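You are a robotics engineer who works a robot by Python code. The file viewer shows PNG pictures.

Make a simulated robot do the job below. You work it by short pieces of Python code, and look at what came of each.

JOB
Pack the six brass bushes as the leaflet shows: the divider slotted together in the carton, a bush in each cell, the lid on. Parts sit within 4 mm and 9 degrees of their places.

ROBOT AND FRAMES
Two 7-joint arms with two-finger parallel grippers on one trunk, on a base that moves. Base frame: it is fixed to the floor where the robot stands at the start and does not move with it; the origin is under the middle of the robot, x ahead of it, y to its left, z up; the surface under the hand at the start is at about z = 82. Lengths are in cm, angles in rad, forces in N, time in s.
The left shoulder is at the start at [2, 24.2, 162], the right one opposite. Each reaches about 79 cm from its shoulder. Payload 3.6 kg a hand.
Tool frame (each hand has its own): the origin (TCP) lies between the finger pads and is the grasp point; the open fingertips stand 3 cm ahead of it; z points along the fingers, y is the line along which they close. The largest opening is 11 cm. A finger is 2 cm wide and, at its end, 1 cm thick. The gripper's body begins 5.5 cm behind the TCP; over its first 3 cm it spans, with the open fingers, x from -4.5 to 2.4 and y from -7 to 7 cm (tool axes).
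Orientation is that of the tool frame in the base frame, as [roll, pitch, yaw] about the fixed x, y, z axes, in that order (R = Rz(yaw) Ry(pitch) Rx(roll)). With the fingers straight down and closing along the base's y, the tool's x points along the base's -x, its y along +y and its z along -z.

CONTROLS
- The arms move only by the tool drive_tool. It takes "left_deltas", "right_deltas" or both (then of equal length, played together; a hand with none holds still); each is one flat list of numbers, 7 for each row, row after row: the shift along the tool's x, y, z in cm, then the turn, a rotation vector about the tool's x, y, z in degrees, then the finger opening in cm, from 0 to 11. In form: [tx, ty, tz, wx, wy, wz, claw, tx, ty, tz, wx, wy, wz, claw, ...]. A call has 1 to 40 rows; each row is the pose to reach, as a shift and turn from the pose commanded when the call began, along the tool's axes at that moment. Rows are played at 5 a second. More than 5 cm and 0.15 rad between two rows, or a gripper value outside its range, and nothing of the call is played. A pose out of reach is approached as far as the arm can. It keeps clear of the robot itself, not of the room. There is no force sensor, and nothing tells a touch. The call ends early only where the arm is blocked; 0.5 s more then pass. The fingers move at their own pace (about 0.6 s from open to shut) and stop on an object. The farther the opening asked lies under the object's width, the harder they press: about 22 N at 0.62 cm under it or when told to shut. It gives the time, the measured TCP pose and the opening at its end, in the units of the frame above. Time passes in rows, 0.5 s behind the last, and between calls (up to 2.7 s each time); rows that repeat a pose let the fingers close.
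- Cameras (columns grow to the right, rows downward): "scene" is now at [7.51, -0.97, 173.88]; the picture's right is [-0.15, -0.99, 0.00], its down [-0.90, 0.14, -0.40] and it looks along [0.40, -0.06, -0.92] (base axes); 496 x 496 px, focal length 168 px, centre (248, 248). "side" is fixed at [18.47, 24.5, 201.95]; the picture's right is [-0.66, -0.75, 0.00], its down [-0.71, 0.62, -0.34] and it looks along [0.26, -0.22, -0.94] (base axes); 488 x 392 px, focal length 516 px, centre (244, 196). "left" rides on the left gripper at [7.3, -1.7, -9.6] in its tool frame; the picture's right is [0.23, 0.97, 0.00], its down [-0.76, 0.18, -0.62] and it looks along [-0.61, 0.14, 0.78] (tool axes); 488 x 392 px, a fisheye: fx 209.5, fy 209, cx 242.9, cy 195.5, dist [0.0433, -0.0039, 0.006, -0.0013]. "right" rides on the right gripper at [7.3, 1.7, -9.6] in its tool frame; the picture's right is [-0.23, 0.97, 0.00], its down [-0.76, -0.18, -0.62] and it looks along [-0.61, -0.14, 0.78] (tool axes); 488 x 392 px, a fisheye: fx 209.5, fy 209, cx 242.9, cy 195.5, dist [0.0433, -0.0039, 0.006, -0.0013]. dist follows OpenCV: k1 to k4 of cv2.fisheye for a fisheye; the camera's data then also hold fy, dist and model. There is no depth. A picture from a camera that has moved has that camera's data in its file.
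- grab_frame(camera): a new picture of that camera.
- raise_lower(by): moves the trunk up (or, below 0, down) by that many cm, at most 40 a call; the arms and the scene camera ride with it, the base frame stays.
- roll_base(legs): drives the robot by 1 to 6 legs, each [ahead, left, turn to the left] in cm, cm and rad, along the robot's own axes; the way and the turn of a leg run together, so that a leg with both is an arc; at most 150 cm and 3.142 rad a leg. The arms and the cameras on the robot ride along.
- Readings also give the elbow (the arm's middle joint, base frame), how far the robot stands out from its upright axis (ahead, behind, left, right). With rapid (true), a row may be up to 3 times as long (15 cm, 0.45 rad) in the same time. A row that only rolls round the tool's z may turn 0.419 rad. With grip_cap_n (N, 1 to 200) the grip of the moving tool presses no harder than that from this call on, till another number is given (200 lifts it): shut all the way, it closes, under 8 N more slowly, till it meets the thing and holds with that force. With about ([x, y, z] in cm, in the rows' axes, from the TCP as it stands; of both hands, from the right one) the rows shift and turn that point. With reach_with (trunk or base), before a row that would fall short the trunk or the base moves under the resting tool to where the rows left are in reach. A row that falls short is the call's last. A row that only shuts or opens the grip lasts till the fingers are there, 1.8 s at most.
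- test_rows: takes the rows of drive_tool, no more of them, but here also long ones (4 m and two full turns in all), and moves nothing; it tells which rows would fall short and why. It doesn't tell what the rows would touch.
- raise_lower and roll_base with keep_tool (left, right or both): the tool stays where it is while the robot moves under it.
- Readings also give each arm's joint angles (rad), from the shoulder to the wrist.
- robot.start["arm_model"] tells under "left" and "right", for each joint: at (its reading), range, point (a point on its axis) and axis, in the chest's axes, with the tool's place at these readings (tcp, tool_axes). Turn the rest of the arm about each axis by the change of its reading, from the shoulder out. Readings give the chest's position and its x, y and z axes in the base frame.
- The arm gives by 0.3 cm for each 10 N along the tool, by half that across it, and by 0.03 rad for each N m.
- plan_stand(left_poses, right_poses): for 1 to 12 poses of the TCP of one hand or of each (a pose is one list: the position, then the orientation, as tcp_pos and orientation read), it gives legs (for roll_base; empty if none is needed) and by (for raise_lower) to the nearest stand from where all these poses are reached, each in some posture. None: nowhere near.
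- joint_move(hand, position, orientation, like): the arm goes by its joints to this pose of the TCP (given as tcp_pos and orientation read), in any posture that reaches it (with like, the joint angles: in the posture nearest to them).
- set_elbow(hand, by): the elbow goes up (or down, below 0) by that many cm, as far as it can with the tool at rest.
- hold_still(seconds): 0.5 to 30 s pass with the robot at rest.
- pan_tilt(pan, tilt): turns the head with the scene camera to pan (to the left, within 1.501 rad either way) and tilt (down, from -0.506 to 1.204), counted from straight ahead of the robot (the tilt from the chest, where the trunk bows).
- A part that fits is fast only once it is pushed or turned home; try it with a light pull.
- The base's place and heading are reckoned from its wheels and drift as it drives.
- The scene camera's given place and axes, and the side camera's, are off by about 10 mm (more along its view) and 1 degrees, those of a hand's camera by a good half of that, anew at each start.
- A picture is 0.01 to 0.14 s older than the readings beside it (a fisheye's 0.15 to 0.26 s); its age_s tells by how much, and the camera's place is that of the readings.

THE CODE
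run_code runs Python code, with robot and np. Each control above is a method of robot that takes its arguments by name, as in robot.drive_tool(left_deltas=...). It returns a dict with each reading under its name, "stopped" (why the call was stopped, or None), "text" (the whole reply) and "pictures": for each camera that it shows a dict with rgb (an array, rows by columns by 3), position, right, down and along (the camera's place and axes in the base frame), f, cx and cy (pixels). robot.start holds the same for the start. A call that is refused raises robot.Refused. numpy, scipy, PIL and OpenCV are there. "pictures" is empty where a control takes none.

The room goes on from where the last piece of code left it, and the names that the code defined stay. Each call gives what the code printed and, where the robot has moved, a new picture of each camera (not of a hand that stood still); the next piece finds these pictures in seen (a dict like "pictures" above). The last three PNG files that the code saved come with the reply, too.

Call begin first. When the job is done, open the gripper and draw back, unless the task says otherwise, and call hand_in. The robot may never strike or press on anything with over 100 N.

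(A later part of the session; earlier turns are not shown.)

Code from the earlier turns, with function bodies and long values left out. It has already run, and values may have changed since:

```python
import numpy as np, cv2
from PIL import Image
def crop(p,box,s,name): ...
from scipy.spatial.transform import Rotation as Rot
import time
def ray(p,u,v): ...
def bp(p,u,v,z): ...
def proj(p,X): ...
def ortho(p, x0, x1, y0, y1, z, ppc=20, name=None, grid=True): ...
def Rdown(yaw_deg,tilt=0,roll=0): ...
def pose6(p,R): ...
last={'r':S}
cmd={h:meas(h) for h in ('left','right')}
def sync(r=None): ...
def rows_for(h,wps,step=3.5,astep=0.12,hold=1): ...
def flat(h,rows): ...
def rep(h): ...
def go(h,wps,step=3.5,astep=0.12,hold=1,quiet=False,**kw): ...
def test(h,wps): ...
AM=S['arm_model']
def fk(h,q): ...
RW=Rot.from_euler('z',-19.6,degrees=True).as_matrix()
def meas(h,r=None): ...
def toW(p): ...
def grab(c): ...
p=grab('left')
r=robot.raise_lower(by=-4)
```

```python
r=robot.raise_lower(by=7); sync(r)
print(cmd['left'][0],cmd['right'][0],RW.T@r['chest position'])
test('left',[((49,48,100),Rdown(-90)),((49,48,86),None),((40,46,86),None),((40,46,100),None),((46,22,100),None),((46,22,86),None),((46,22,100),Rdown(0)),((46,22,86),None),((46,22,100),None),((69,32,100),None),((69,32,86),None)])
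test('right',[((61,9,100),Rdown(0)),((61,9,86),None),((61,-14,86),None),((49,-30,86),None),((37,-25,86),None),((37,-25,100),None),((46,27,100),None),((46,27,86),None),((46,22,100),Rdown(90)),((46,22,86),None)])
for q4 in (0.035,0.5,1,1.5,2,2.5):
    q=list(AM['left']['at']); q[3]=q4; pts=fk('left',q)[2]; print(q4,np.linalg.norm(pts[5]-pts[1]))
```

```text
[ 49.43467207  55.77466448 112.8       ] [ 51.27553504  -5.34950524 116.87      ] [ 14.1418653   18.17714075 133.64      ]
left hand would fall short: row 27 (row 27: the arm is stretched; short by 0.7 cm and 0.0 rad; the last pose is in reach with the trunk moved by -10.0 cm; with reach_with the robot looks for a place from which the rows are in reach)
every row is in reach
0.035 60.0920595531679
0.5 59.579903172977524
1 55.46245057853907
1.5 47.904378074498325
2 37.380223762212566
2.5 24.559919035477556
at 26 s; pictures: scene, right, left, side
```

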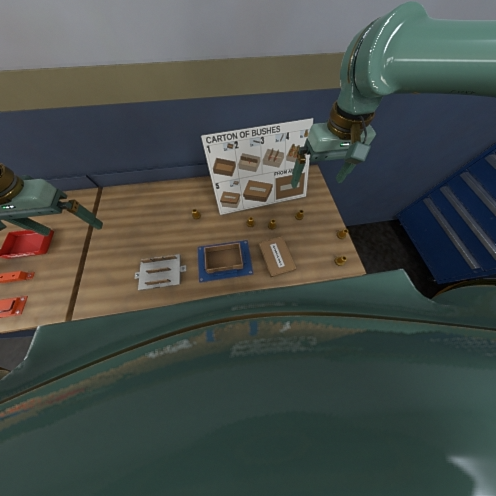

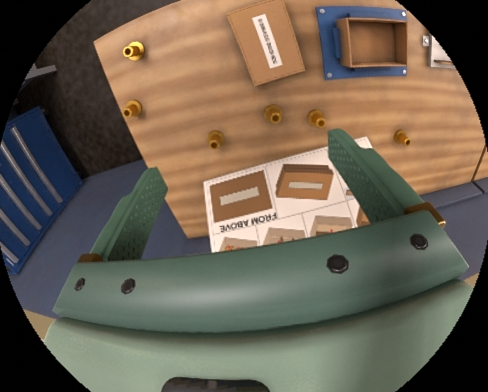

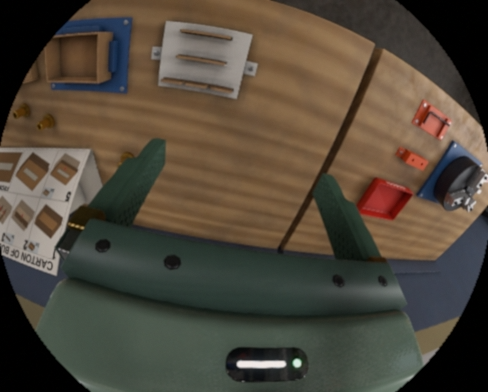

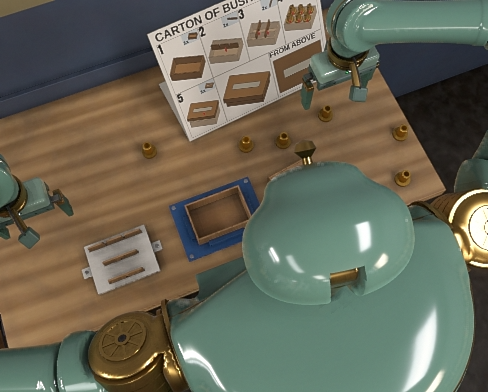

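```python
def look(h,wait=0.6):
    r=robot.hold_still(seconds=wait); last['r']=r
    return grab(h)
VL=[]
views=[((46,38,104),Rdown(0)),((46,24,99),Rdown(0)),((46,25,99),Rdown(-45)),((47,26,99),Rdown(-90)),((48,30,104),Rdown(-140)),((46,40,102),Rdown(-90)),((45,48,96),Rdown(-90)),((45,46,96),Rdown(-45)),((44,46,96),Rdown(0)),((44,34,102),Rdown(50)),((40,34,100),Rdown(0,-20)),((46,40,100),Rdown(-90,-20)),((48,34,104),Rdown(-30,12,10))]
for v in views:
    go('left',[v],astep=0.14); VL.append(look('left'))
def sheet(V,name,cols=3,s=1):
    ims=[p['rgb'] if isinstance(p,dict) else p for p in V]
    while len(ims)%cols: ims.append(np.zeros_like(ims[0]))
    im=np.vstack([np.hstack(ims[i:i+cols]) for i in range(0,len(ims),cols)])
    if s!=1: im=cv2.resize(im,None,fx=s,fy=s,interpolation=cv2.INTER_CUBIC)
    Image.fromarray(im).save(name)
sheet(VL[:6],'a.png'); sheet(VL[6:],'b.png')
for p in VL:
    t,R=p['tcp']; print((R.T@(p['position']-t)).round(2),(R.T@p['along']).round(4),(R.T@p['right']).round(4))
```

```text
left pos [ 45.66  37.78 104.1 ] err [-0.34 -0.22  0.1 ] rot err deg [ 0.21 -0.23  0.03] gap 11.0 t 27.6
left pos [45.85 24.16 98.93] err [-0.15  0.16 -0.07] rot err deg [ 0.21 -0.23  0.03] gap 11.0 t 29.8
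left pos [46.06 25.09 98.94] err [ 0.06  0.09 -0.06] rot err deg [-0.1  -0.15 -0.12] gap 11.0 t 32.0
left pos [47.01 25.98 99.01] err [ 0.01 -0.02  0.01] rot err deg [-0.06 -0.21  0.13] gap 11.0 t 34.6
left pos [ 48.06  30.   104.19] err [0.06 0.   0.19] rot err deg [-0.08 -0.22  0.23] gap 11.0 t 37.3
left pos [ 46.08  40.07 101.99] err [ 0.08  0.07 -0.01] rot err deg [-0.17  0.03  0.13] gap 11.0 t 39.6
left pos [44.88 48.15 96.13] err [-0.12  0.15  0.13] rot err deg [-0.06 -0.09 -0.16] gap 11.0 t 41.4
left pos [45.03 46.09 96.1 ] err [0.03 0.09 0.1 ] rot err deg [ 0.06 -0.15  0.34] gap 11.0 t 43.6
left pos [43.9  46.14 96.08] err [-0.1   0.14  0.08] rot err deg [ 0.15 -0.06 -0.03] gap 11.0 t 46.2
left pos [ 44.07  34.07 102.14] err [0.07 0.07 0.14] rot err deg [ 0.5   0.15 -0.06] gap 11.0 t 48.8
left pos [ 39.9   34.01 100.15] err [-0.1   0.01  0.15] rot err deg [ 0.3  -0.34 -0.26] gap 11.0 t 51.2
left pos [ 46.04  40.   100.1 ] err [0.04 0.   0.1 ] rot err deg [0.   0.14 0.02] gap 11.0 t 54.7
left pos [ 48.01  34.15 104.1 ] err [0.01 0.15 0.1 ] rot err deg [ 0.09 -0.14  0.2 ] gap 11.0 t 57.5
[ 7.31 -1.56 -9.62] [-0.6074  0.1413  0.7817] [2.269e-01 9.740e-01 3.000e-04]
[ 7.12 -1.71 -9.56] [-0.6062  0.1408  0.7827] [2.270e-01 9.739e-01 5.000e-04]
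[ 7.41 -1.67 -9.58] [-0.6073  0.1389  0.7822] [0.2261 0.9741 0.0026]
[ 7.46 -1.64 -9.65] [-0.6062  0.1406  0.7828] [0.2274 0.9739 0.0012]
[ 7.22 -1.75 -9.46] [-0.6062  0.1409  0.7827] [0.2277 0.9738 0.001 ]
[ 7.28 -1.66 -9.62] [-0.608   0.1403  0.7815] [2.250e-01 9.744e-01 1.000e-04]
[ 7.33 -1.67 -9.48] [-0.6073  0.143   0.7814] [ 0.228   0.9736 -0.001 ]
[ 7.19 -1.69 -9.49] [-0.6065  0.1423  0.7823] [0.2303 0.9731 0.0015]
[ 7.11 -1.63 -9.63] [-0.6072  0.143   0.7816] [ 0.2273  0.9738 -0.0016]
[ 7.16 -1.63 -9.37] [-0.6075  0.1404  0.7818] [0.2272 0.9739 0.0016]
[ 7.23 -1.63 -9.5 ] [-0.608   0.1392  0.7817] [0.2256 0.9742 0.0021]
[ 7.28 -1.71 -9.6 ] [-0.6077  0.14    0.7818] [0.226  0.9741 0.0012]
[ 7.27 -1.73 -9.46] [-0.6071  0.1401  0.7822] [0.2269 0.9739 0.0016]
at 58 s; pictures: scene, left, side, a.png, b.png
```

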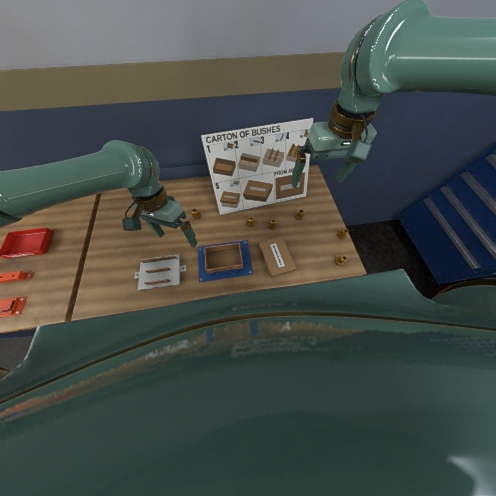

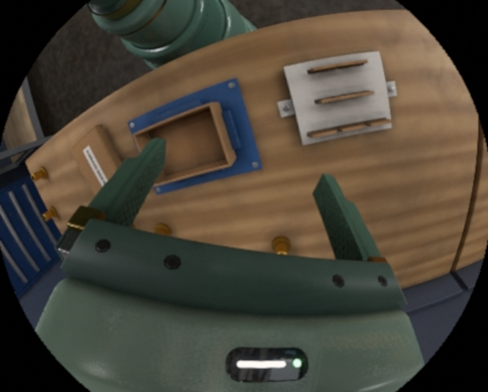

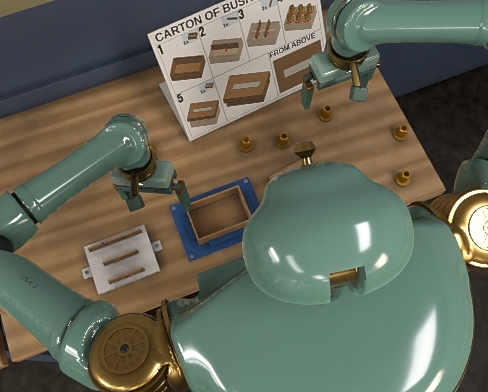

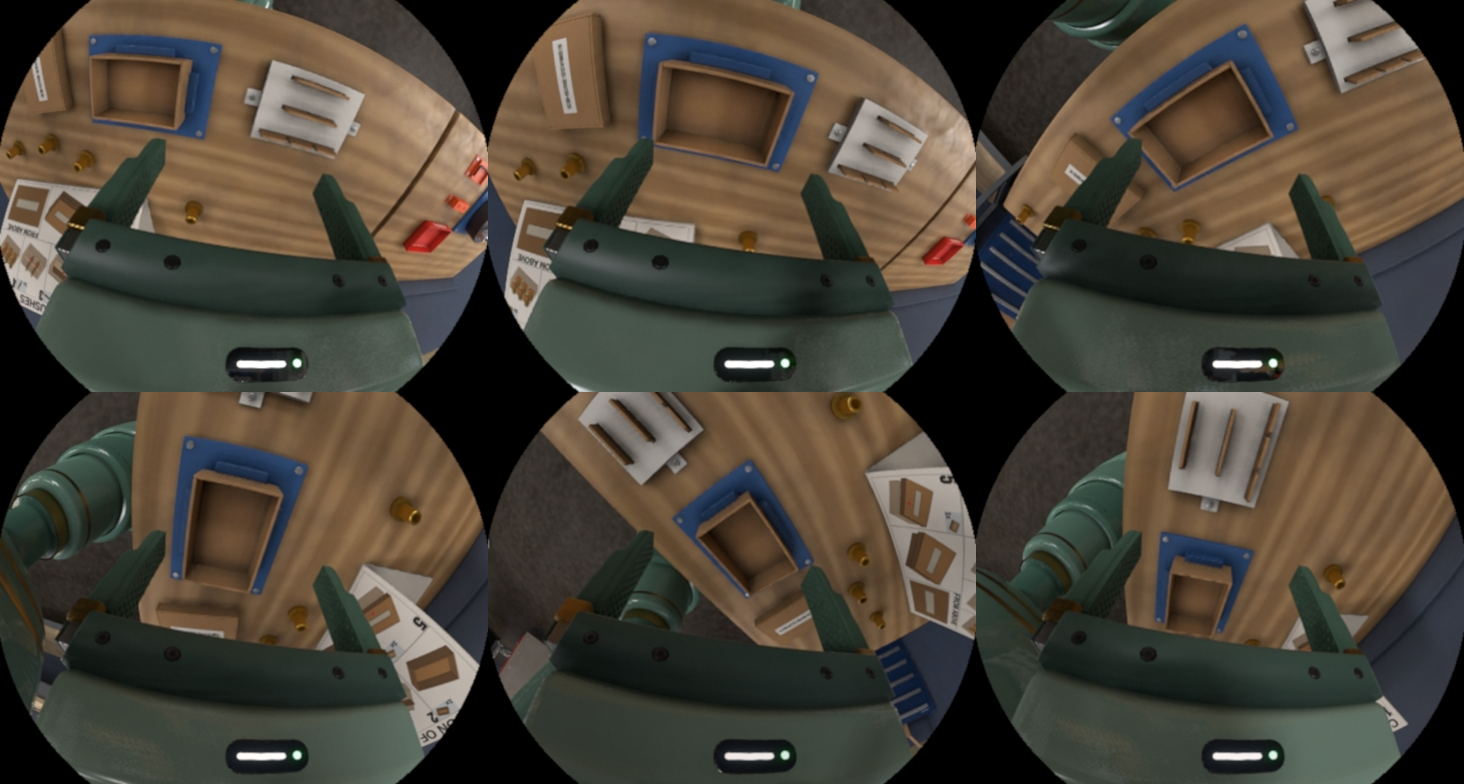

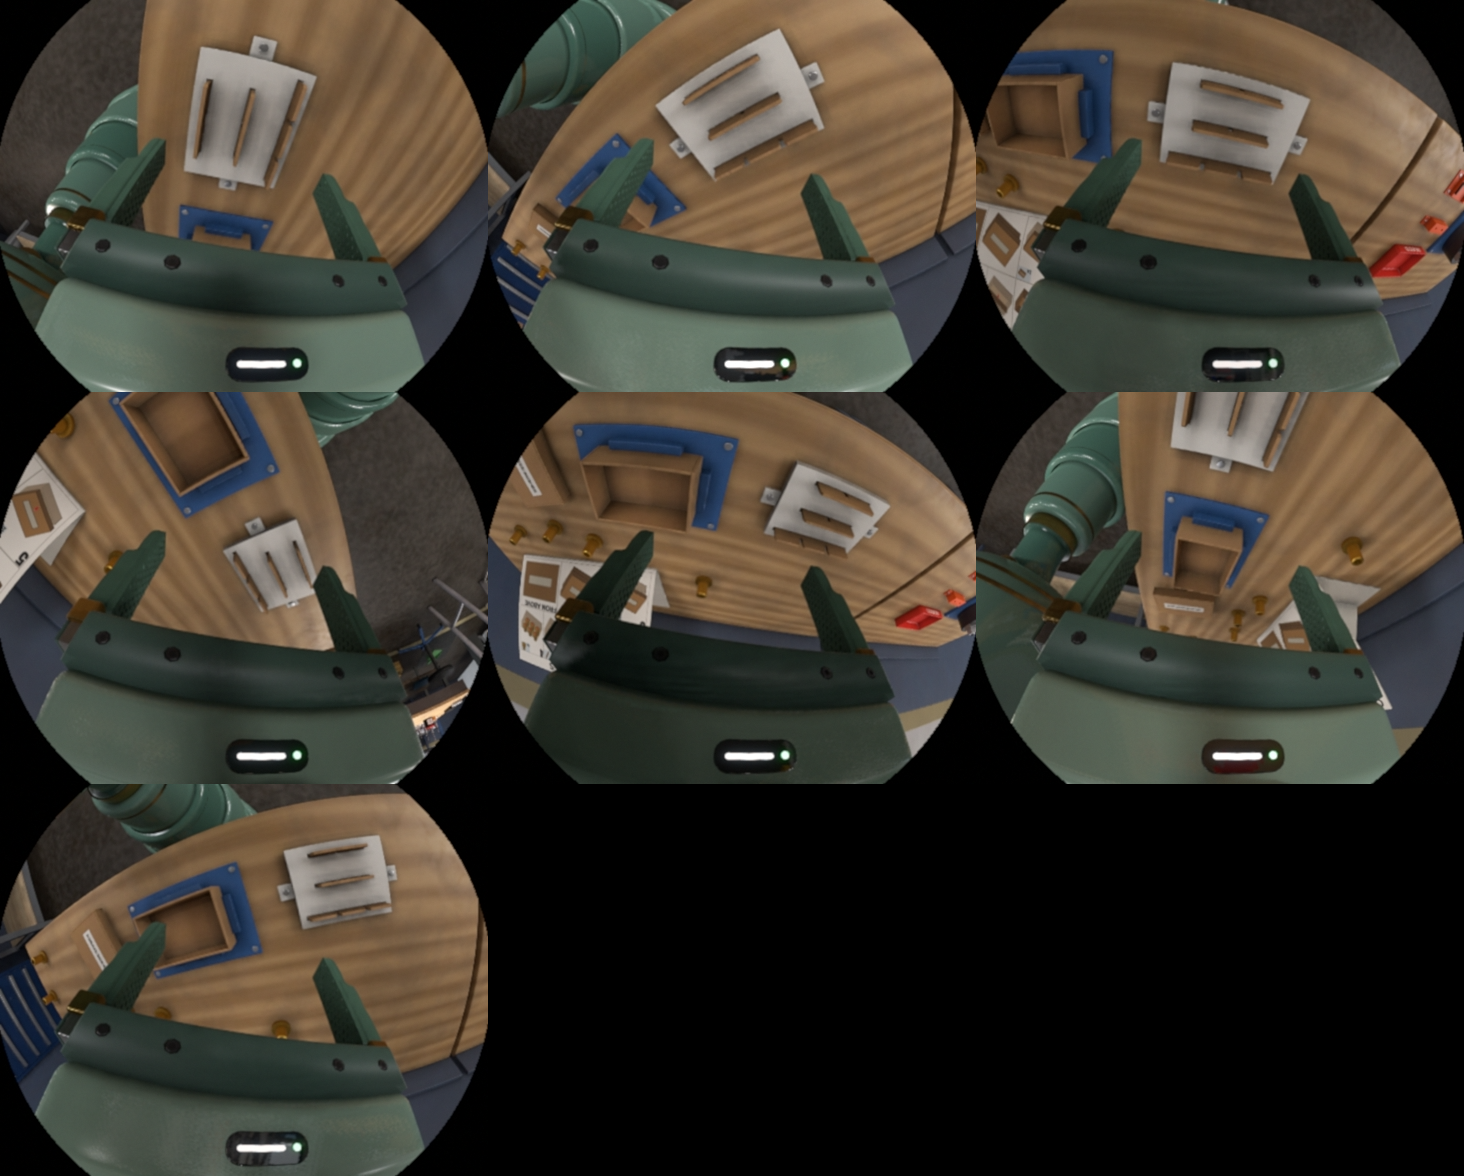

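```python
ims=[ortho(VL[i],34,58,8,60,82.3,24) for i in (0,12)]
Image.fromarray(np.vstack(ims)).save('a.png')
crop(VL[8],(150,40,360,200),6,'b.png')
crop(VL[1],(130,20,350,190),6,'c.png')
```

```text
at 58 s; pictures: a.png, b.png, c.png
```

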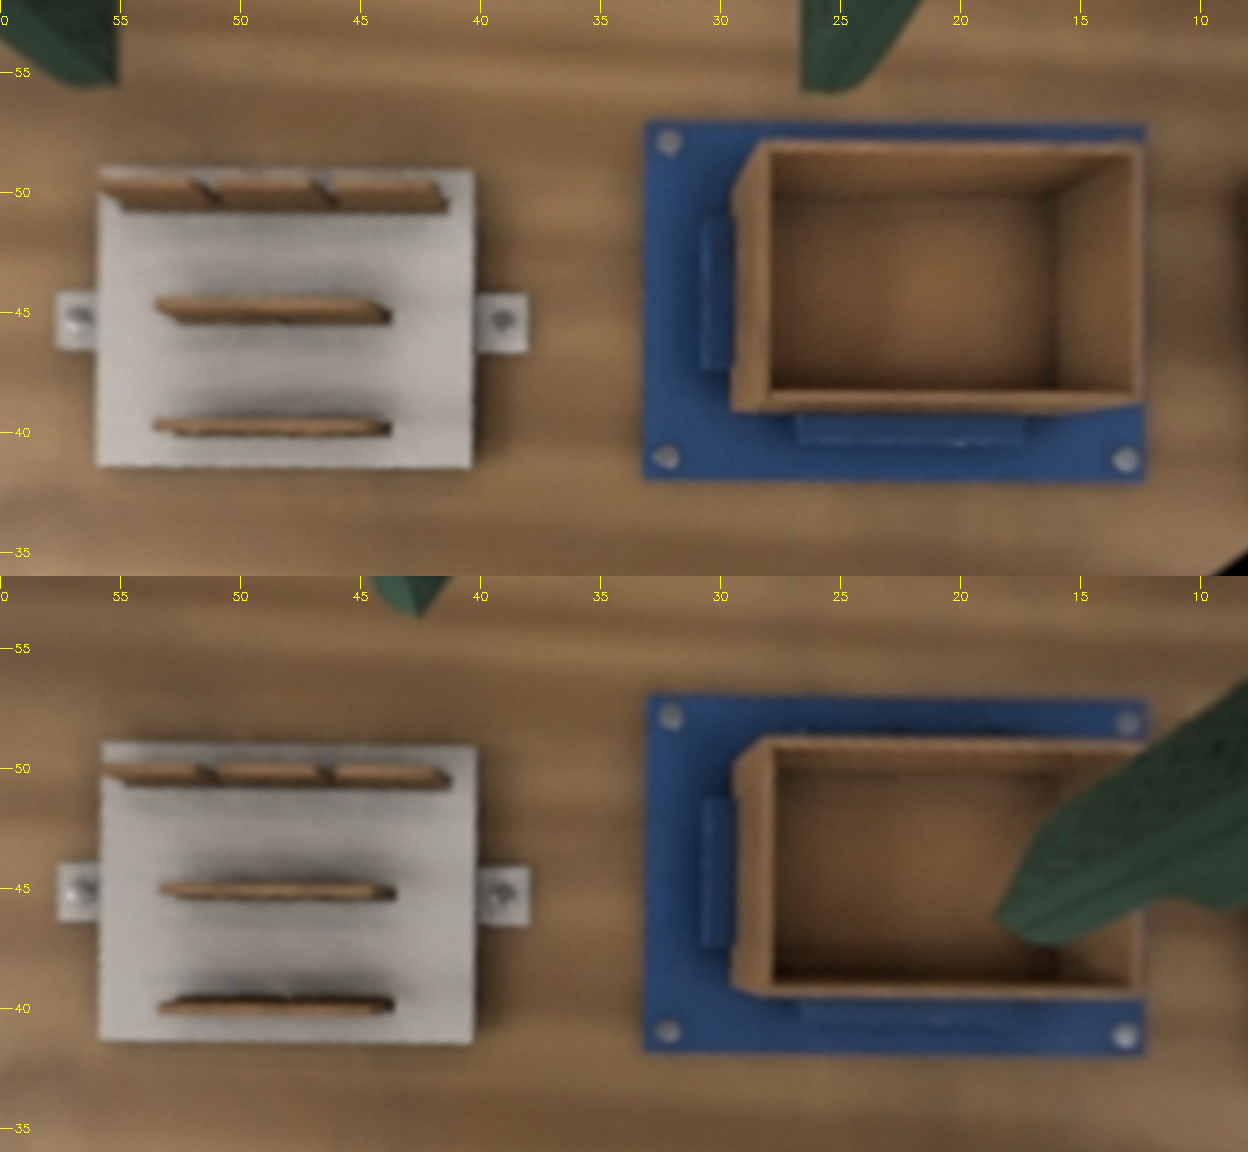

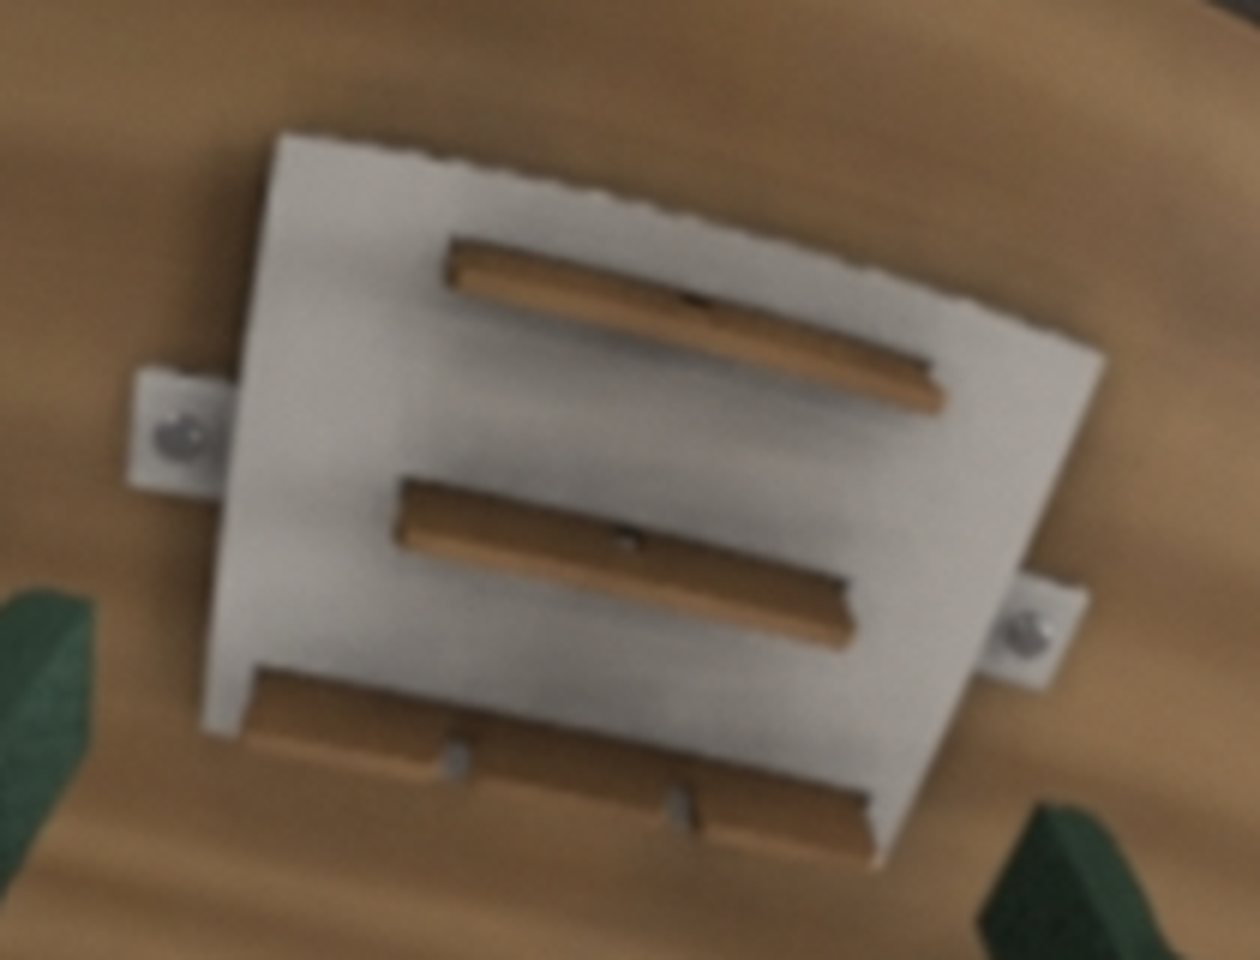

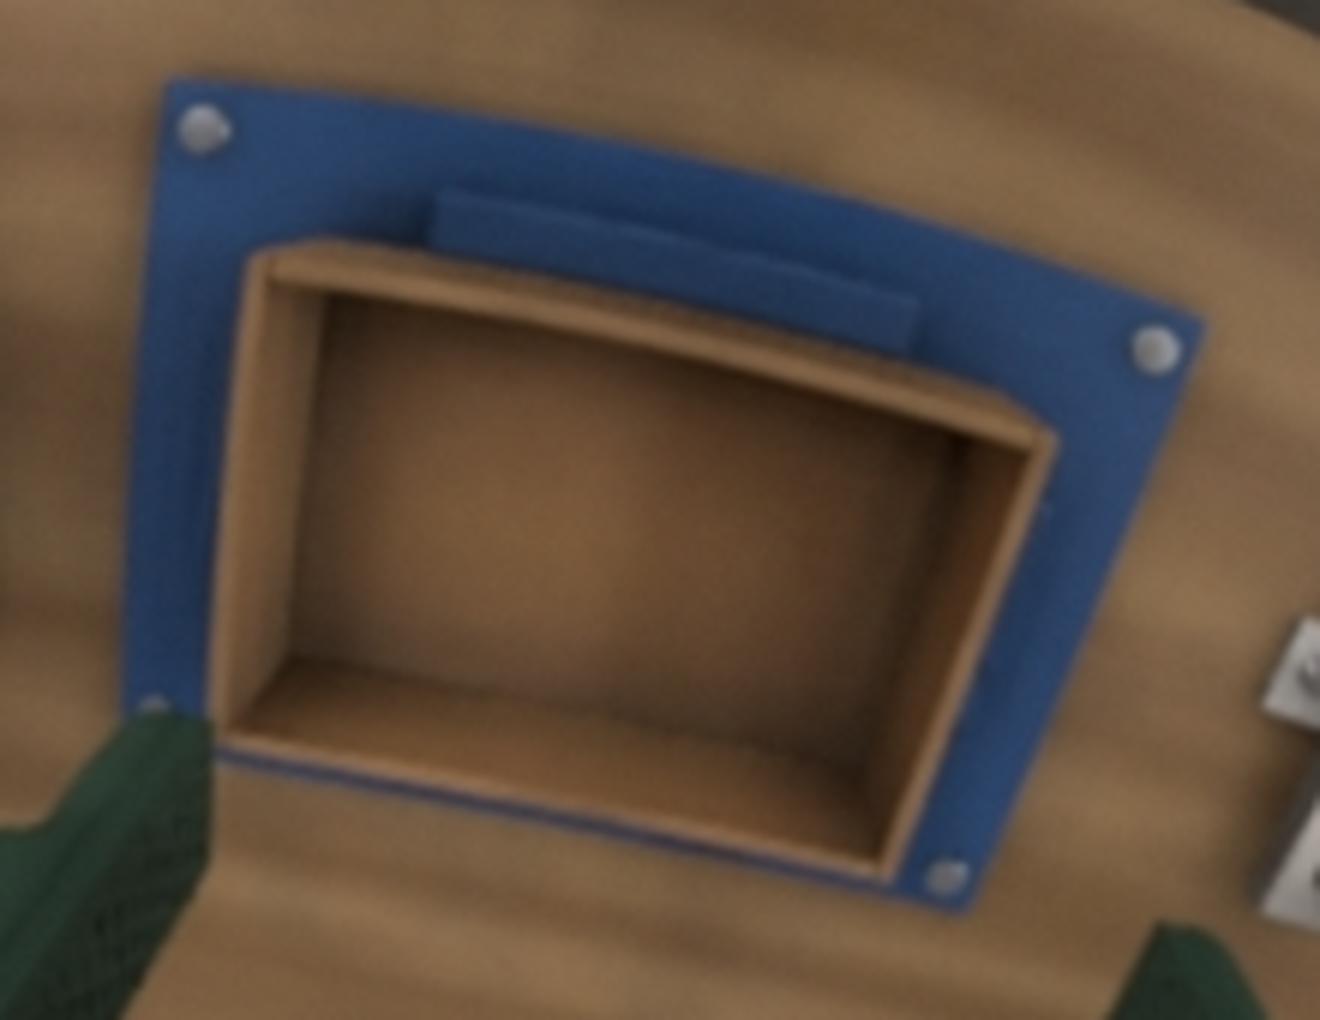

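```python
from scipy.optimize import least_squares
from scipy import ndimage as ndi
def patch(p,c,half,ppc=30):
    return ortho(p,c[0]-half,c[0]+half,c[1]-half,c[1]+half,c[2],ppc,grid=False).astype(np.float32)
def find_disc(p,c,kind,half=2.0,ppc=30):
    uv=proj(p,c)
    if not(6<uv[0]<482 and 6<uv[1]<386): return None,0
    im=patch(p,c,half,ppc)
    if kind=='blue':
        f=-(im[...,2]-im[...,0])/(im.sum(-1)+10); r0,r1=0.5,0.85
    else:
        f=-im.mean(-1); r0,r1=0.48,0.85
    n=int(r1*ppc); yy,xx=np.mgrid[-n:n+1,-n:n+1]/ppc; rr=np.hypot(xx,yy)
    T=(1/(1+np.exp((rr-r0)/0.06))).astype(np.float32); M=(rr<=r1).astype(np.float32)
    res=cv2.matchTemplate(f.astype(np.float32),T,cv2.TM_CCOEFF_NORMED,mask=M); res=np.nan_to_num(res,posinf=0,neginf=0)
    i,j=np.unravel_index(res.argmax(),res.shape)
    X=np.array([c[0]+half-(i+n+.5)/ppc,c[1]+half-(j+n+.5)/ppc,c[2]])
    return proj(p,X),res[i,j]
marks=[(np.array(a),k) for a,k in [((52.1,32.1,82.3),'blue'),((39,32.2,82.3),'blue'),((38.9,13.1,82.3),'blue'),((51.9,13.0,82.3),'blue'),((44.7,39.05,82.3),'grey'),((44.8,56.7,82.3),'grey')]]
def detect(V,marks,th=(0.9,0.7),half=1.6):
    obs=[]
    for i,p in enumerate(V):
        s=''
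        for j,(c,k) in enumerate(marks):
            uv,sc=find_disc(p,c,k,half)
            if uv is not None and sc>(th[0] if k=='blue' else th[1]):
                obs.append((i,j,uv)); s+=' %d:%s'%(j,(bp(p,*uv,c[2])-c)[:2].round(2))
        print(i,s)
    return obs
obsL=detect(VL,marks)
NOM={'left':(np.array([7.3,-1.7,-9.6]),None),'right':(np.array([7.3,1.7,-9.6]),None)}
def camR(p): 
    M=np.stack([p['right'],p['down'],p['along']],1); U,_,Vt=np.linalg.svd(M); return U@Vt
def setcam(p,pos,R):
    q=dict(p); q['position']=pos; q['right'],q['down'],q['along']=R[:,0],R[:,1],R[:,2]; return q
def nominal(V):
    ts=[];Rs=[]
    for p in V:
        t,R=p['tcp']; ts.append(R.T@(p['position']-t)); Rs.append(R.T@camR(p))
    return np.mean(ts,0),Rot.from_matrix(np.array(Rs)).mean().as_matrix()
NOM['left']=nominal(VL); print(NOM['left'])
def corr(p,x,src,h):
    if src=='cam': pos,R=p['position'],camR(p)
    else:
        t,Rt=p['tcp']; pos,R=t+Rt@NOM[h][0],Rt@NOM[h][1]
    return setcam(p,pos+R@x[:3],R@Rot.from_rotvec(x[3:6]).as_matrix())
for src in ('cam','tcp'):
    def f(x):
        C=[corr(p,x,src,'left') for p in VL]; X=x[6:].reshape(-1,3)
        return np.concatenate([proj(C[i],X[j])-uv for i,j,uv in obsL])
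    s=least_squares(f,np.r_[np.zeros(6),np.ravel([m[0] for m in marks])],loss='soft_l1',f_scale=0.7)
    print(src,np.sqrt(np.mean(s.fun**2)),s.x[:3].round(3),np.degrees(s.x[3:6]).round(2)); print(s.x[6:].reshape(-1,3).round(2))
```

```text
0  1:[-0.05  0.02] 4:[-0.05  0.02] 5:[ 0.05 -0.22]
1  1:[0.02 0.18] 2:[ 0.02 -0.02]
2  0:[0.18 0.22] 1:[0.11 0.22]
3  0:[0.49 0.08] 1:[0.35 0.05]
4  0:[ 0.35 -0.32]
5  0:[ 0.45 -0.22] 1:[ 0.45 -0.12]
6  1:[ 0.35 -0.05] 4:[ 0.38 -0.05] 5:[ 0.42 -0.38]
7  1:[ 0.25 -0.15] 5:[ 0.38 -0.35]
8  1:[ 0.15 -0.15] 5:[ 0.15 -0.35]
9  0:[-0.18 -0.22] 1:[-0.12 -0.18] 4:[-0.12 -0.25]
10  1:[ 0.12 -0.08] 5:[ 0.05 -0.18]
11  0:[ 0.41 -0.25] 1:[ 0.38 -0.18]
12  0:[ 0.01 -0.05] 1:[ 0.05 -0.05] 5:[ 0.21 -0.42]
(array([ 7.25745108, -1.66833184, -9.54065669]), array([[ 2.27020163e-01, -7.61475451e-01, -6.07138355e-01],
       [ 9.73889683e-01,  1.78051778e-01,  1.40841928e-01],
       [ 8.54392905e-04, -6.23259738e-01,  7.82014430e-01]]))
cam 0.43039545421810393 [0.032 0.042 0.091] [-0.24 -0.5  -0.26]
[[52.13 31.89 82.78]
 [39.24 32.02 82.68]
 [39.15 12.57 81.41]
 [52.79 13.35 81.94]
 [44.9  38.82 82.41]
 [45.1  56.05 82.42]]
tcp 0.3988928775496179 [-0.019 -0.144  0.088] [-0.44 -0.35 -0.55]
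[[52.18 31.85 82.51]
 [39.19 31.89 82.51]
 [39.07 12.63 81.55]
 [51.77 12.64 82.43]
 [44.87 38.7  82.29]
 [44.99 56.07 82.09]]
at 58 s; pictures: none, as the robot has not moved
```

```python
def feat(p,kind):
    key='f_'+kind
    if key not in p:
        im=cv2.GaussianBlur(p['rgb'].astype(np.float32),(0,0),0.6); s=im.sum(-1)+12
        if kind=='blue': f=(im[...,2]-im[...,0])/255.
        elif kind=='sat': f=(im[...,2]-im[...,0])/s
        elif kind=='lum': f=s/765.
        elif kind=='green': f=((im[...,1]-im[...,0])/s>0.03)&((im[...,1]-im[...,2])/s>-0.01); f=ndi.binary_dilation(ndi.binary_opening(f,iterations=1),iterations=4).astype(np.float32)
        p[key]=f
    return p[key]
def samp(f,uv): return ndi.map_coordinates(f,[uv[...,1],uv[...,0]],order=1,mode='nearest')
def rectpts(c,yaw,a,b):
    R=Rot.from_euler('z',yaw,degrees=True).as_matrix()[:2,:2]
    return [np.array(c[:2])+R@np.array(q) for q in ((a/2,-b/2),(a/2,b/2),(-a/2,b/2),(-a/2,-b/2))]  # ccw; outward normals: +u,+v,-u,-v
def E3(a,z): return np.array([a[0],a[1],z])
def find_edge(p,C,P0,P1,out,kind,sign,n=14,rng=3.0,th=0.02,lo=0.06,hi=0.94,chk=None):
    ts=np.linspace(lo,hi,n); X=P0+ts[:,None]*(P1-P0)
    uv=proj(C,X); tg=proj(C,X+0.01*(P1-P0))-uv; tg/=np.linalg.norm(tg,axis=1)[:,None]
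    nr=np.stack([-tg[:,1],tg[:,0]],1); o=proj(C,X+0.05*np.asarray(out))-uv; nr*=np.sign((nr*o).sum(1))[:,None]
    d=np.arange(-rng-1,rng+1.01,0.1); res=[]
    f=feat(p,kind); g=feat(p,'green')
    for k in range(n):
        if not(6<uv[k,0]<482 and 6<uv[k,1]<386) or np.hypot(uv[k,0]-243,uv[k,1]-195.5)>232: continue
        pts=uv[k]+d[:,None]*nr[k]
        if samp(g,pts).max()>0: continue
        pr=sum(samp(f,pts+s*tg[k]) for s in (-1.5,-.75,0,.75,1.5))/5
        gr=sign*ndi.gaussian_filter1d(pr,5,order=1)*10
        m=gr[10:-10].argmax()+10
        if m<=10 or m>=len(d)-11 or gr[m]<th: continue
        if chk and not chk(p,pts[m],nr[k]): continue
        res.append((ts[k],pts[m],nr[k]))
    return res
class Par:
    def __init__(s,**d): s.d={k:np.atleast_1d(np.array(v,float)) for k,v in d.items()}
def pack(d,keys): return np.concatenate([np.atleast_1d(d[k]) for k in keys])
def unpack(d,keys,x):
    e=dict(d); i=0
    for k in keys:
        n=np.size(d[k]); e[k]=x[i:i+n] if np.ndim(d[k]) else x[i]; i+=n
    return e
G=dict(pc=np.array([45.5,22.6]),pyaw=0.,pa=14.9,pb=20.9,zt=82.0,zp=82.4,
       rc=np.array([44.9,47.6]),ryaw=0.,ra=12.,rb=15.0,zr=83.5,
       calL=np.r_[0,-.1,.09,np.radians([-.4,-.35,-.5])],calR=np.zeros(6))
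def edges_fix(G,cp):
    E=[]
    pts=rectpts(G['pc'],G['pyaw'],G['pa'],G['pb'])
    for i in range(4):
        a,b=pts[i],pts[(i+1)%4]; t=(b-a)/np.linalg.norm(b-a); o=np.array([t[1],-t[0],0])
        z=G['zt'] if (cp[:2]-a)@o[:2]>0 else G['zp']
        E.append((E3(a,z),E3(b,z),o,'blue',-1,0.03,'plate',True))
    pts=rectpts(G['rc'],G['ryaw'],G['ra'],G['rb'])
    for i in range(4):
        a,b=pts[i],pts[(i+1)%4]; t=(b-a)/np.linalg.norm(b-a); o=np.array([t[1],-t[0],0])
        E.append((E3(a,G['zr']),E3(b,G['zr']),o,'lum',-1,0.04,'rack',True))
    return E
def camof(p,G,dx=None,src='tcp'):
    h=p['cam']; x=G['calL' if h=='left' else 'calR']
    C=corr(p,x,src,h)
    dx=p.get('dx') if dx is None else dx
    if dx is not None:
        t=p['tcp'][0]; Rd=Rot.from_rotvec(dx[3:]).as_matrix()
        C=setcam(C,t+dx[:3]+Rd@(C['position']-t),Rd@camR(C))
    return C
def carton_hides(cp,X):
    for z in (84,85,86,87.2):
        q=X+(cp-X)*(z-X[2])/(cp[2]-X[2])
        if abs(q[0]-45.6)<5.3 and abs(q[1]-22.4)<7.6: return True
    return False
def collect(V,G,efun,rng,src='tcp',n=14):
    obs=[]
    for i,p in enumerate(V):
        C=camof(p,G,src=src); E=efun(G,p['position'])
        for j,(P0,P1,o,kind,sg,th,nm,vis) in enumerate(E):
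            if not vis: continue
            r=find_edge(p,C,P0,P1,o,kind,sg,rng=rng,th=th,n=n)
            if nm=='plate': r=[a for a in r if not carton_hides(C['position'],P0+a[0]*(P1-P0))]
            if len(r)>=3: obs.append((i,j,np.array([a[0] for a in r]),np.array([a[1] for a in r]),np.array([a[2] for a in r])))
    return obs
def fit(V,G,efun,keys,rngs=(5,3,2),perview=False,src='tcp',sig=(0.08,0.002),store=False,n=14,verbose=True):
    for rng in rngs:
        obs=collect(V,G,efun,rng,src,n); n0=len(pack(G,keys)) if keys else 0
        rays=[]
        for i,j,ts,uv,nr in obs:
            q=dict(V[i]); q['right'],q['down'],q['along']=np.eye(3)
            rays.append(np.array([ray(q,*a) for a in uv]))
        def f(x):
            g=unpack(G,keys,x); dx=x[n0:].reshape(-1,6) if perview else [None]*len(V)
            C=[camof(p,g,dx[i],src) for i,p in enumerate(V)]; E=[efun(g,p['position']) for p in V]; Rs=[camR(c) for c in C]; out=[]
            for (i,j,ts,uv,nr),rr in zip(obs,rays):
                P0,P1=E[i][j][:2]; nn=np.cross(P0-C[i]['position'],P1-P0); nn/=np.linalg.norm(nn)
                out.append(rr@(Rs[i].T@nn)*209.5/np.sqrt(max(1,len(ts)/4)))
            if perview: out.append((dx/np.r_[[sig[0]]*3,[sig[1]]*3]).ravel()*0.25)
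            return np.concatenate(out)
        x0=pack(G,keys) if keys else np.zeros(0)
        if perview: x0=np.r_[x0,np.ravel([p.get('dx',np.zeros(6)) for p in V])]
        s=least_squares(f,x0,loss='soft_l1',f_scale=0.3,x_scale='jac',max_nfev=25)
        G=unpack(G,keys,s.x)
        if perview and store:
            for p,d in zip(V,s.x[n0:].reshape(-1,6)): p['dx']=d
        if verbose: print('n',len(s.fun),'rms',np.sqrt(np.mean(s.fun**2)).round(3),'med',np.median(abs(s.fun)).round(3))
    if verbose: print({k:np.round(np.r_[G[k][:3],np.degrees(G[k][3:])] if k.startswith('cal') else G[k],3).tolist() for k in keys})
    return G
keys=['pc','pyaw','pa','pb','zt','zp','rc','ryaw','ra','rb','zr','calL']
t0=time.time()
G1=fit(VL,G,edges_fix,keys,src='tcp'); print(time.time()-t0)
G2=fit(VL,G,edges_fix,keys,src='cam')
```

```text
n 928 rms 0.238 med 0.119
n 913 rms 0.191 med 0.113
n 919 rms 0.193 med 0.109
{'pc': [45.647, 22.429], 'pyaw': -0.212, 'pa': 14.833, 'pb': 20.788, 'zt': 82.03, 'zp': 82.594, 'rc': [44.788, 47.392], 'ryaw': -0.279, 'ra': 12.042, 'rb': 15.081, 'zr': 83.128, 'calL': [-0.109, -0.007, 0.126, -0.252, -0.232, -0.425]}
4.5173375606536865
n 928 rms 0.278 med 0.157
n 925 rms 0.221 med 0.158
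n 927 rms 0.222 med 0.156
{'pc': [45.606, 22.457], 'pyaw': -0.566, 'pa': 14.911, 'pb': 20.933, 'zt': 82.211, 'zp': 82.58, 'rc': [44.85, 47.471], 'ryaw': -0.563, 'ra': 12.03, 'rb': 15.108, 'zr': 83.239, 'calL': [-0.055, -0.017, -0.022, -0.405, -0.367, -0.172]}
at 58 s; pictures: none, as the robot has not moved
```

```python
def corr(p,x,src,h):
    t,Rt=p['tcp']; pos,R=t+Rt@NOM[h][0],Rt@NOM[h][1]
    if src=='cam': pos,R=p['position'],camR(p)
    elif src=='avg':
        if 'avg' not in p: p['avg']=((pos+p['position'])/2,R@Rot.from_rotvec(0.5*Rot.from_matrix(R.T@camR(p)).as_rotvec()).as_matrix())
        pos,R=p['avg']
    return setcam(p,pos+R@x[:3],R@Rot.from_rotvec(x[3:6]).as_matrix())
camof.__defaults__=(None,'avg'); collect.__defaults__=('avg',14)
d=list(fit.__defaults__); d[2]='avg'; fit.__defaults__=tuple(d)
G3=fit(VL,G1,edges_fix,keys,rngs=(3,))
G=fit(VL,G3,edges_fix,keys,rngs=(3,2),perview=True,store=True,sig=(0.06,0.0015))
print(np.array([np.r_[p['dx'][:3],np.degrees(p['dx'][3:])] for p in VL]).round(2))
def tri(pairs):
    A=np.zeros((3,3));b=np.zeros(3)
    for C,uv in pairs:
        d=ray(C,*uv); M=np.eye(3)-np.outer(d,d); A+=M; b+=M@C['position']
    X=np.linalg.solve(A,b); return X,[ (proj(C,X)-uv).round(1) for C,uv in pairs]
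def boxlines(c,yaw,a,b,z0,z1):
    q=rectpts(c,yaw,a,b); L=[]
    for i in range(4):
        L+=[(E3(q[i],z1),E3(q[(i+1)%4],z1)),(E3(q[i],z0),E3(q[(i+1)%4],z0)),(E3(q[i],z0),E3(q[i],z1))]
    return L
def overlay(C,lines,box=None,s=5,size=None,col=(0,255,255),dots=True,gain=1.0):
    P=[proj(C,a+np.linspace(0,1,max(3,int(np.linalg.norm(b-a)*3)))[:,None]*(b-a)) for a,b in lines]
    if box is None:
        A=np.vstack(P); c=(A.min(0)+A.max(0))/2; h=(A.max(0)-A.min(0)).max()/2+10; box=(int(c[0]-h),int(c[1]-h),int(c[0]-h)+int(2*h),int(c[1]-h)+int(2*h))
    if size: s=size/(box[2]-box[0])
    W,H=int(round((box[2]-box[0])*s)),int(round((box[3]-box[1])*s))
    M=np.array([[s,0,-box[0]*s],[0,s,-box[1]*s]],float)
    im=cv2.warpAffine(np.ascontiguousarray(C['rgb']),M,(W,H),flags=cv2.INTER_CUBIC)
    im=np.clip(im*gain,0,255).astype(np.uint8)
    for q in P:
        q=(q-box[:2])*s
        for a in q: cv2.circle(im,(int(a[0]*16),int(a[1]*16)),12,col,-1,cv2.LINE_AA,4)
    return im
L=boxlines((45.65,22.43),-0.3,9.6,14.2,82.5,87.2)+boxlines((45.65,22.43),-0.3,8.8,13.4,82.9,87.2)
sheet([overlay(camof(VL[i],G),L,size=660,gain=1.4) for i in (1,3,10,9)],'a.png',2)
```

```text
n 915 rms 0.165 med 0.105
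{'pc': [45.628, 22.439], 'pyaw': -0.398, 'pa': 14.879, 'pb': 20.875, 'zt': 82.142, 'zp': 82.581, 'rc': [44.823, 47.427], 'ryaw': -0.414, 'ra': 12.039, 'rb': 15.089, 'zr': 83.195, 'calL': [-0.078, 0.007, 0.049, -0.308, -0.31, -0.296]}
n 999 rms 0.074 med 0.04
n 993 rms 0.073 med 0.047
{'pc': [45.633, 22.437], 'pyaw': -0.455, 'pa': 14.949, 'pb': 20.913, 'zt': 82.158, 'zp': 82.456, 'rc': [44.825, 47.426], 'ryaw': -0.445, 'ra': 12.04, 'rb': 15.072, 'zr': 83.171, 'calL': [-0.018, -0.084, 0.037, -0.453, -0.415, -0.323]}
[[-0.02  0.02 -0.    0.    0.02 -0.05]
 [ 0.02  0.   -0.07 -0.05 -0.02 -0.04]
 [ 0.01 -0.05 -0.   -0.03 -0.01 -0.05]
 [-0.01 -0.02  0.01 -0.01  0.01  0.01]
 [ 0.04 -0.01 -0.04  0.03 -0.06 -0.06]
 [-0.04  0.04  0.05  0.02  0.02  0.08]
 [ 0.03 -0.06  0.   -0.01 -0.02  0.08]
 [-0.02 -0.   -0.03 -0.03  0.    0.05]
 [ 0.04 -0.03  0.    0.    0.   -0.08]
 [-0.01 -0.01  0.04  0.07  0.    0.14]
 [ 0.01  0.04 -0.    0.03 -0.01 -0.07]
 [-0.03  0.02  0.    0.    0.01  0.07]
 [-0.01  0.06  0.03  0.03  0.01 -0.02]]
at 58 s; pictures: a.png
```

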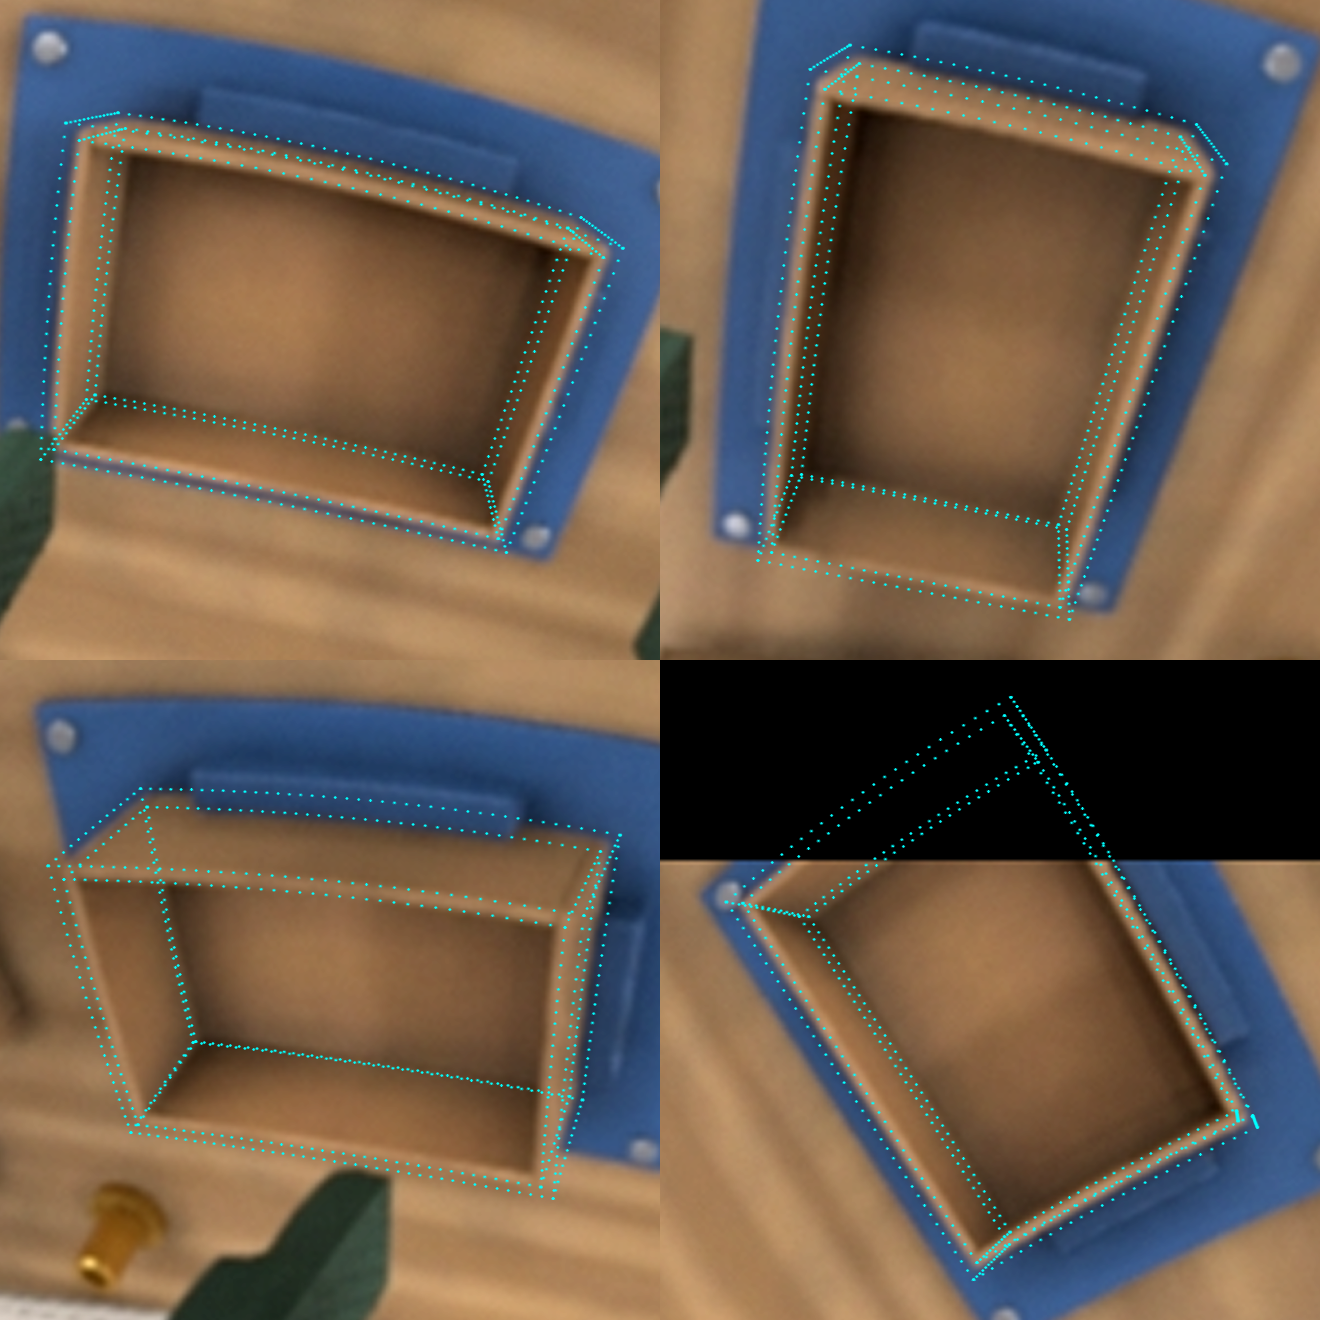

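```python
G.update(cc=np.array([45.63,22.44]),cyaw=-0.45,ca=9.1,cb=13.7,cw=0.35,zc=87.2)
def edges_carton(G,cp):
    E=[]
    po=rectpts(G['cc'],G['cyaw'],G['ca'],G['cb']); pi=rectpts(G['cc'],G['cyaw'],G['ca']-2*G['cw'],G['cb']-2*G['cw'])
    for i in range(4):
        a,b=po[i],po[(i+1)%4]; t=(b-a)/np.linalg.norm(b-a); o=np.array([t[1],-t[0],0])
        s=(cp[:2]-a)@o[:2]
        E.append((E3(a,G['zc']),E3(b,G['zc']),o,'blue',1,0.035,'cout',s<-0.3))
        E.append((E3(pi[i],G['zc']),E3(pi[(i+1)%4],G['zc']),o,'lum',1,0.02,'cin',True))
    return E
kc=['cc','cyaw','ca','cb','cw','zc']
G=fit(VL,G,edges_carton,kc,rngs=(3,2,1.5))
L=boxlines(G['cc'],G['cyaw'],G['ca'],G['cb'],82.5,G['zc'])+boxlines(G['cc'],G['cyaw'],G['ca']-2*G['cw'],G['cb']-2*G['cw'],82.8,G['zc'])
sheet([overlay(camof(VL[i],G),L,size=600,gain=1.4) for i in (1,3,10,2)],'a.png',2)
L=boxlines((49.3,47.45),-0.45,0.35,12.8,83.17,85.8)+boxlines((44.82,47.43),-0.45,0.35,8.2,83.17,85.8)+boxlines((40.35,47.4),-0.45,0.35,8.2,83.17,85.8)
sheet([overlay(camof(VL[i],G),L,size=660,gain=1.2) for i in (6,7,8,10)],'b.png',2)
```

```text
n 714 rms 0.127 med 0.072
n 721 rms 0.126 med 0.059
n 722 rms 0.125 med 0.058
{'cc': [45.615, 22.431], 'cyaw': -0.458, 'ca': 9.345, 'cb': 13.774, 'cw': 0.44, 'zc': 86.971}
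at 58 s; pictures: a.png, b.png
```

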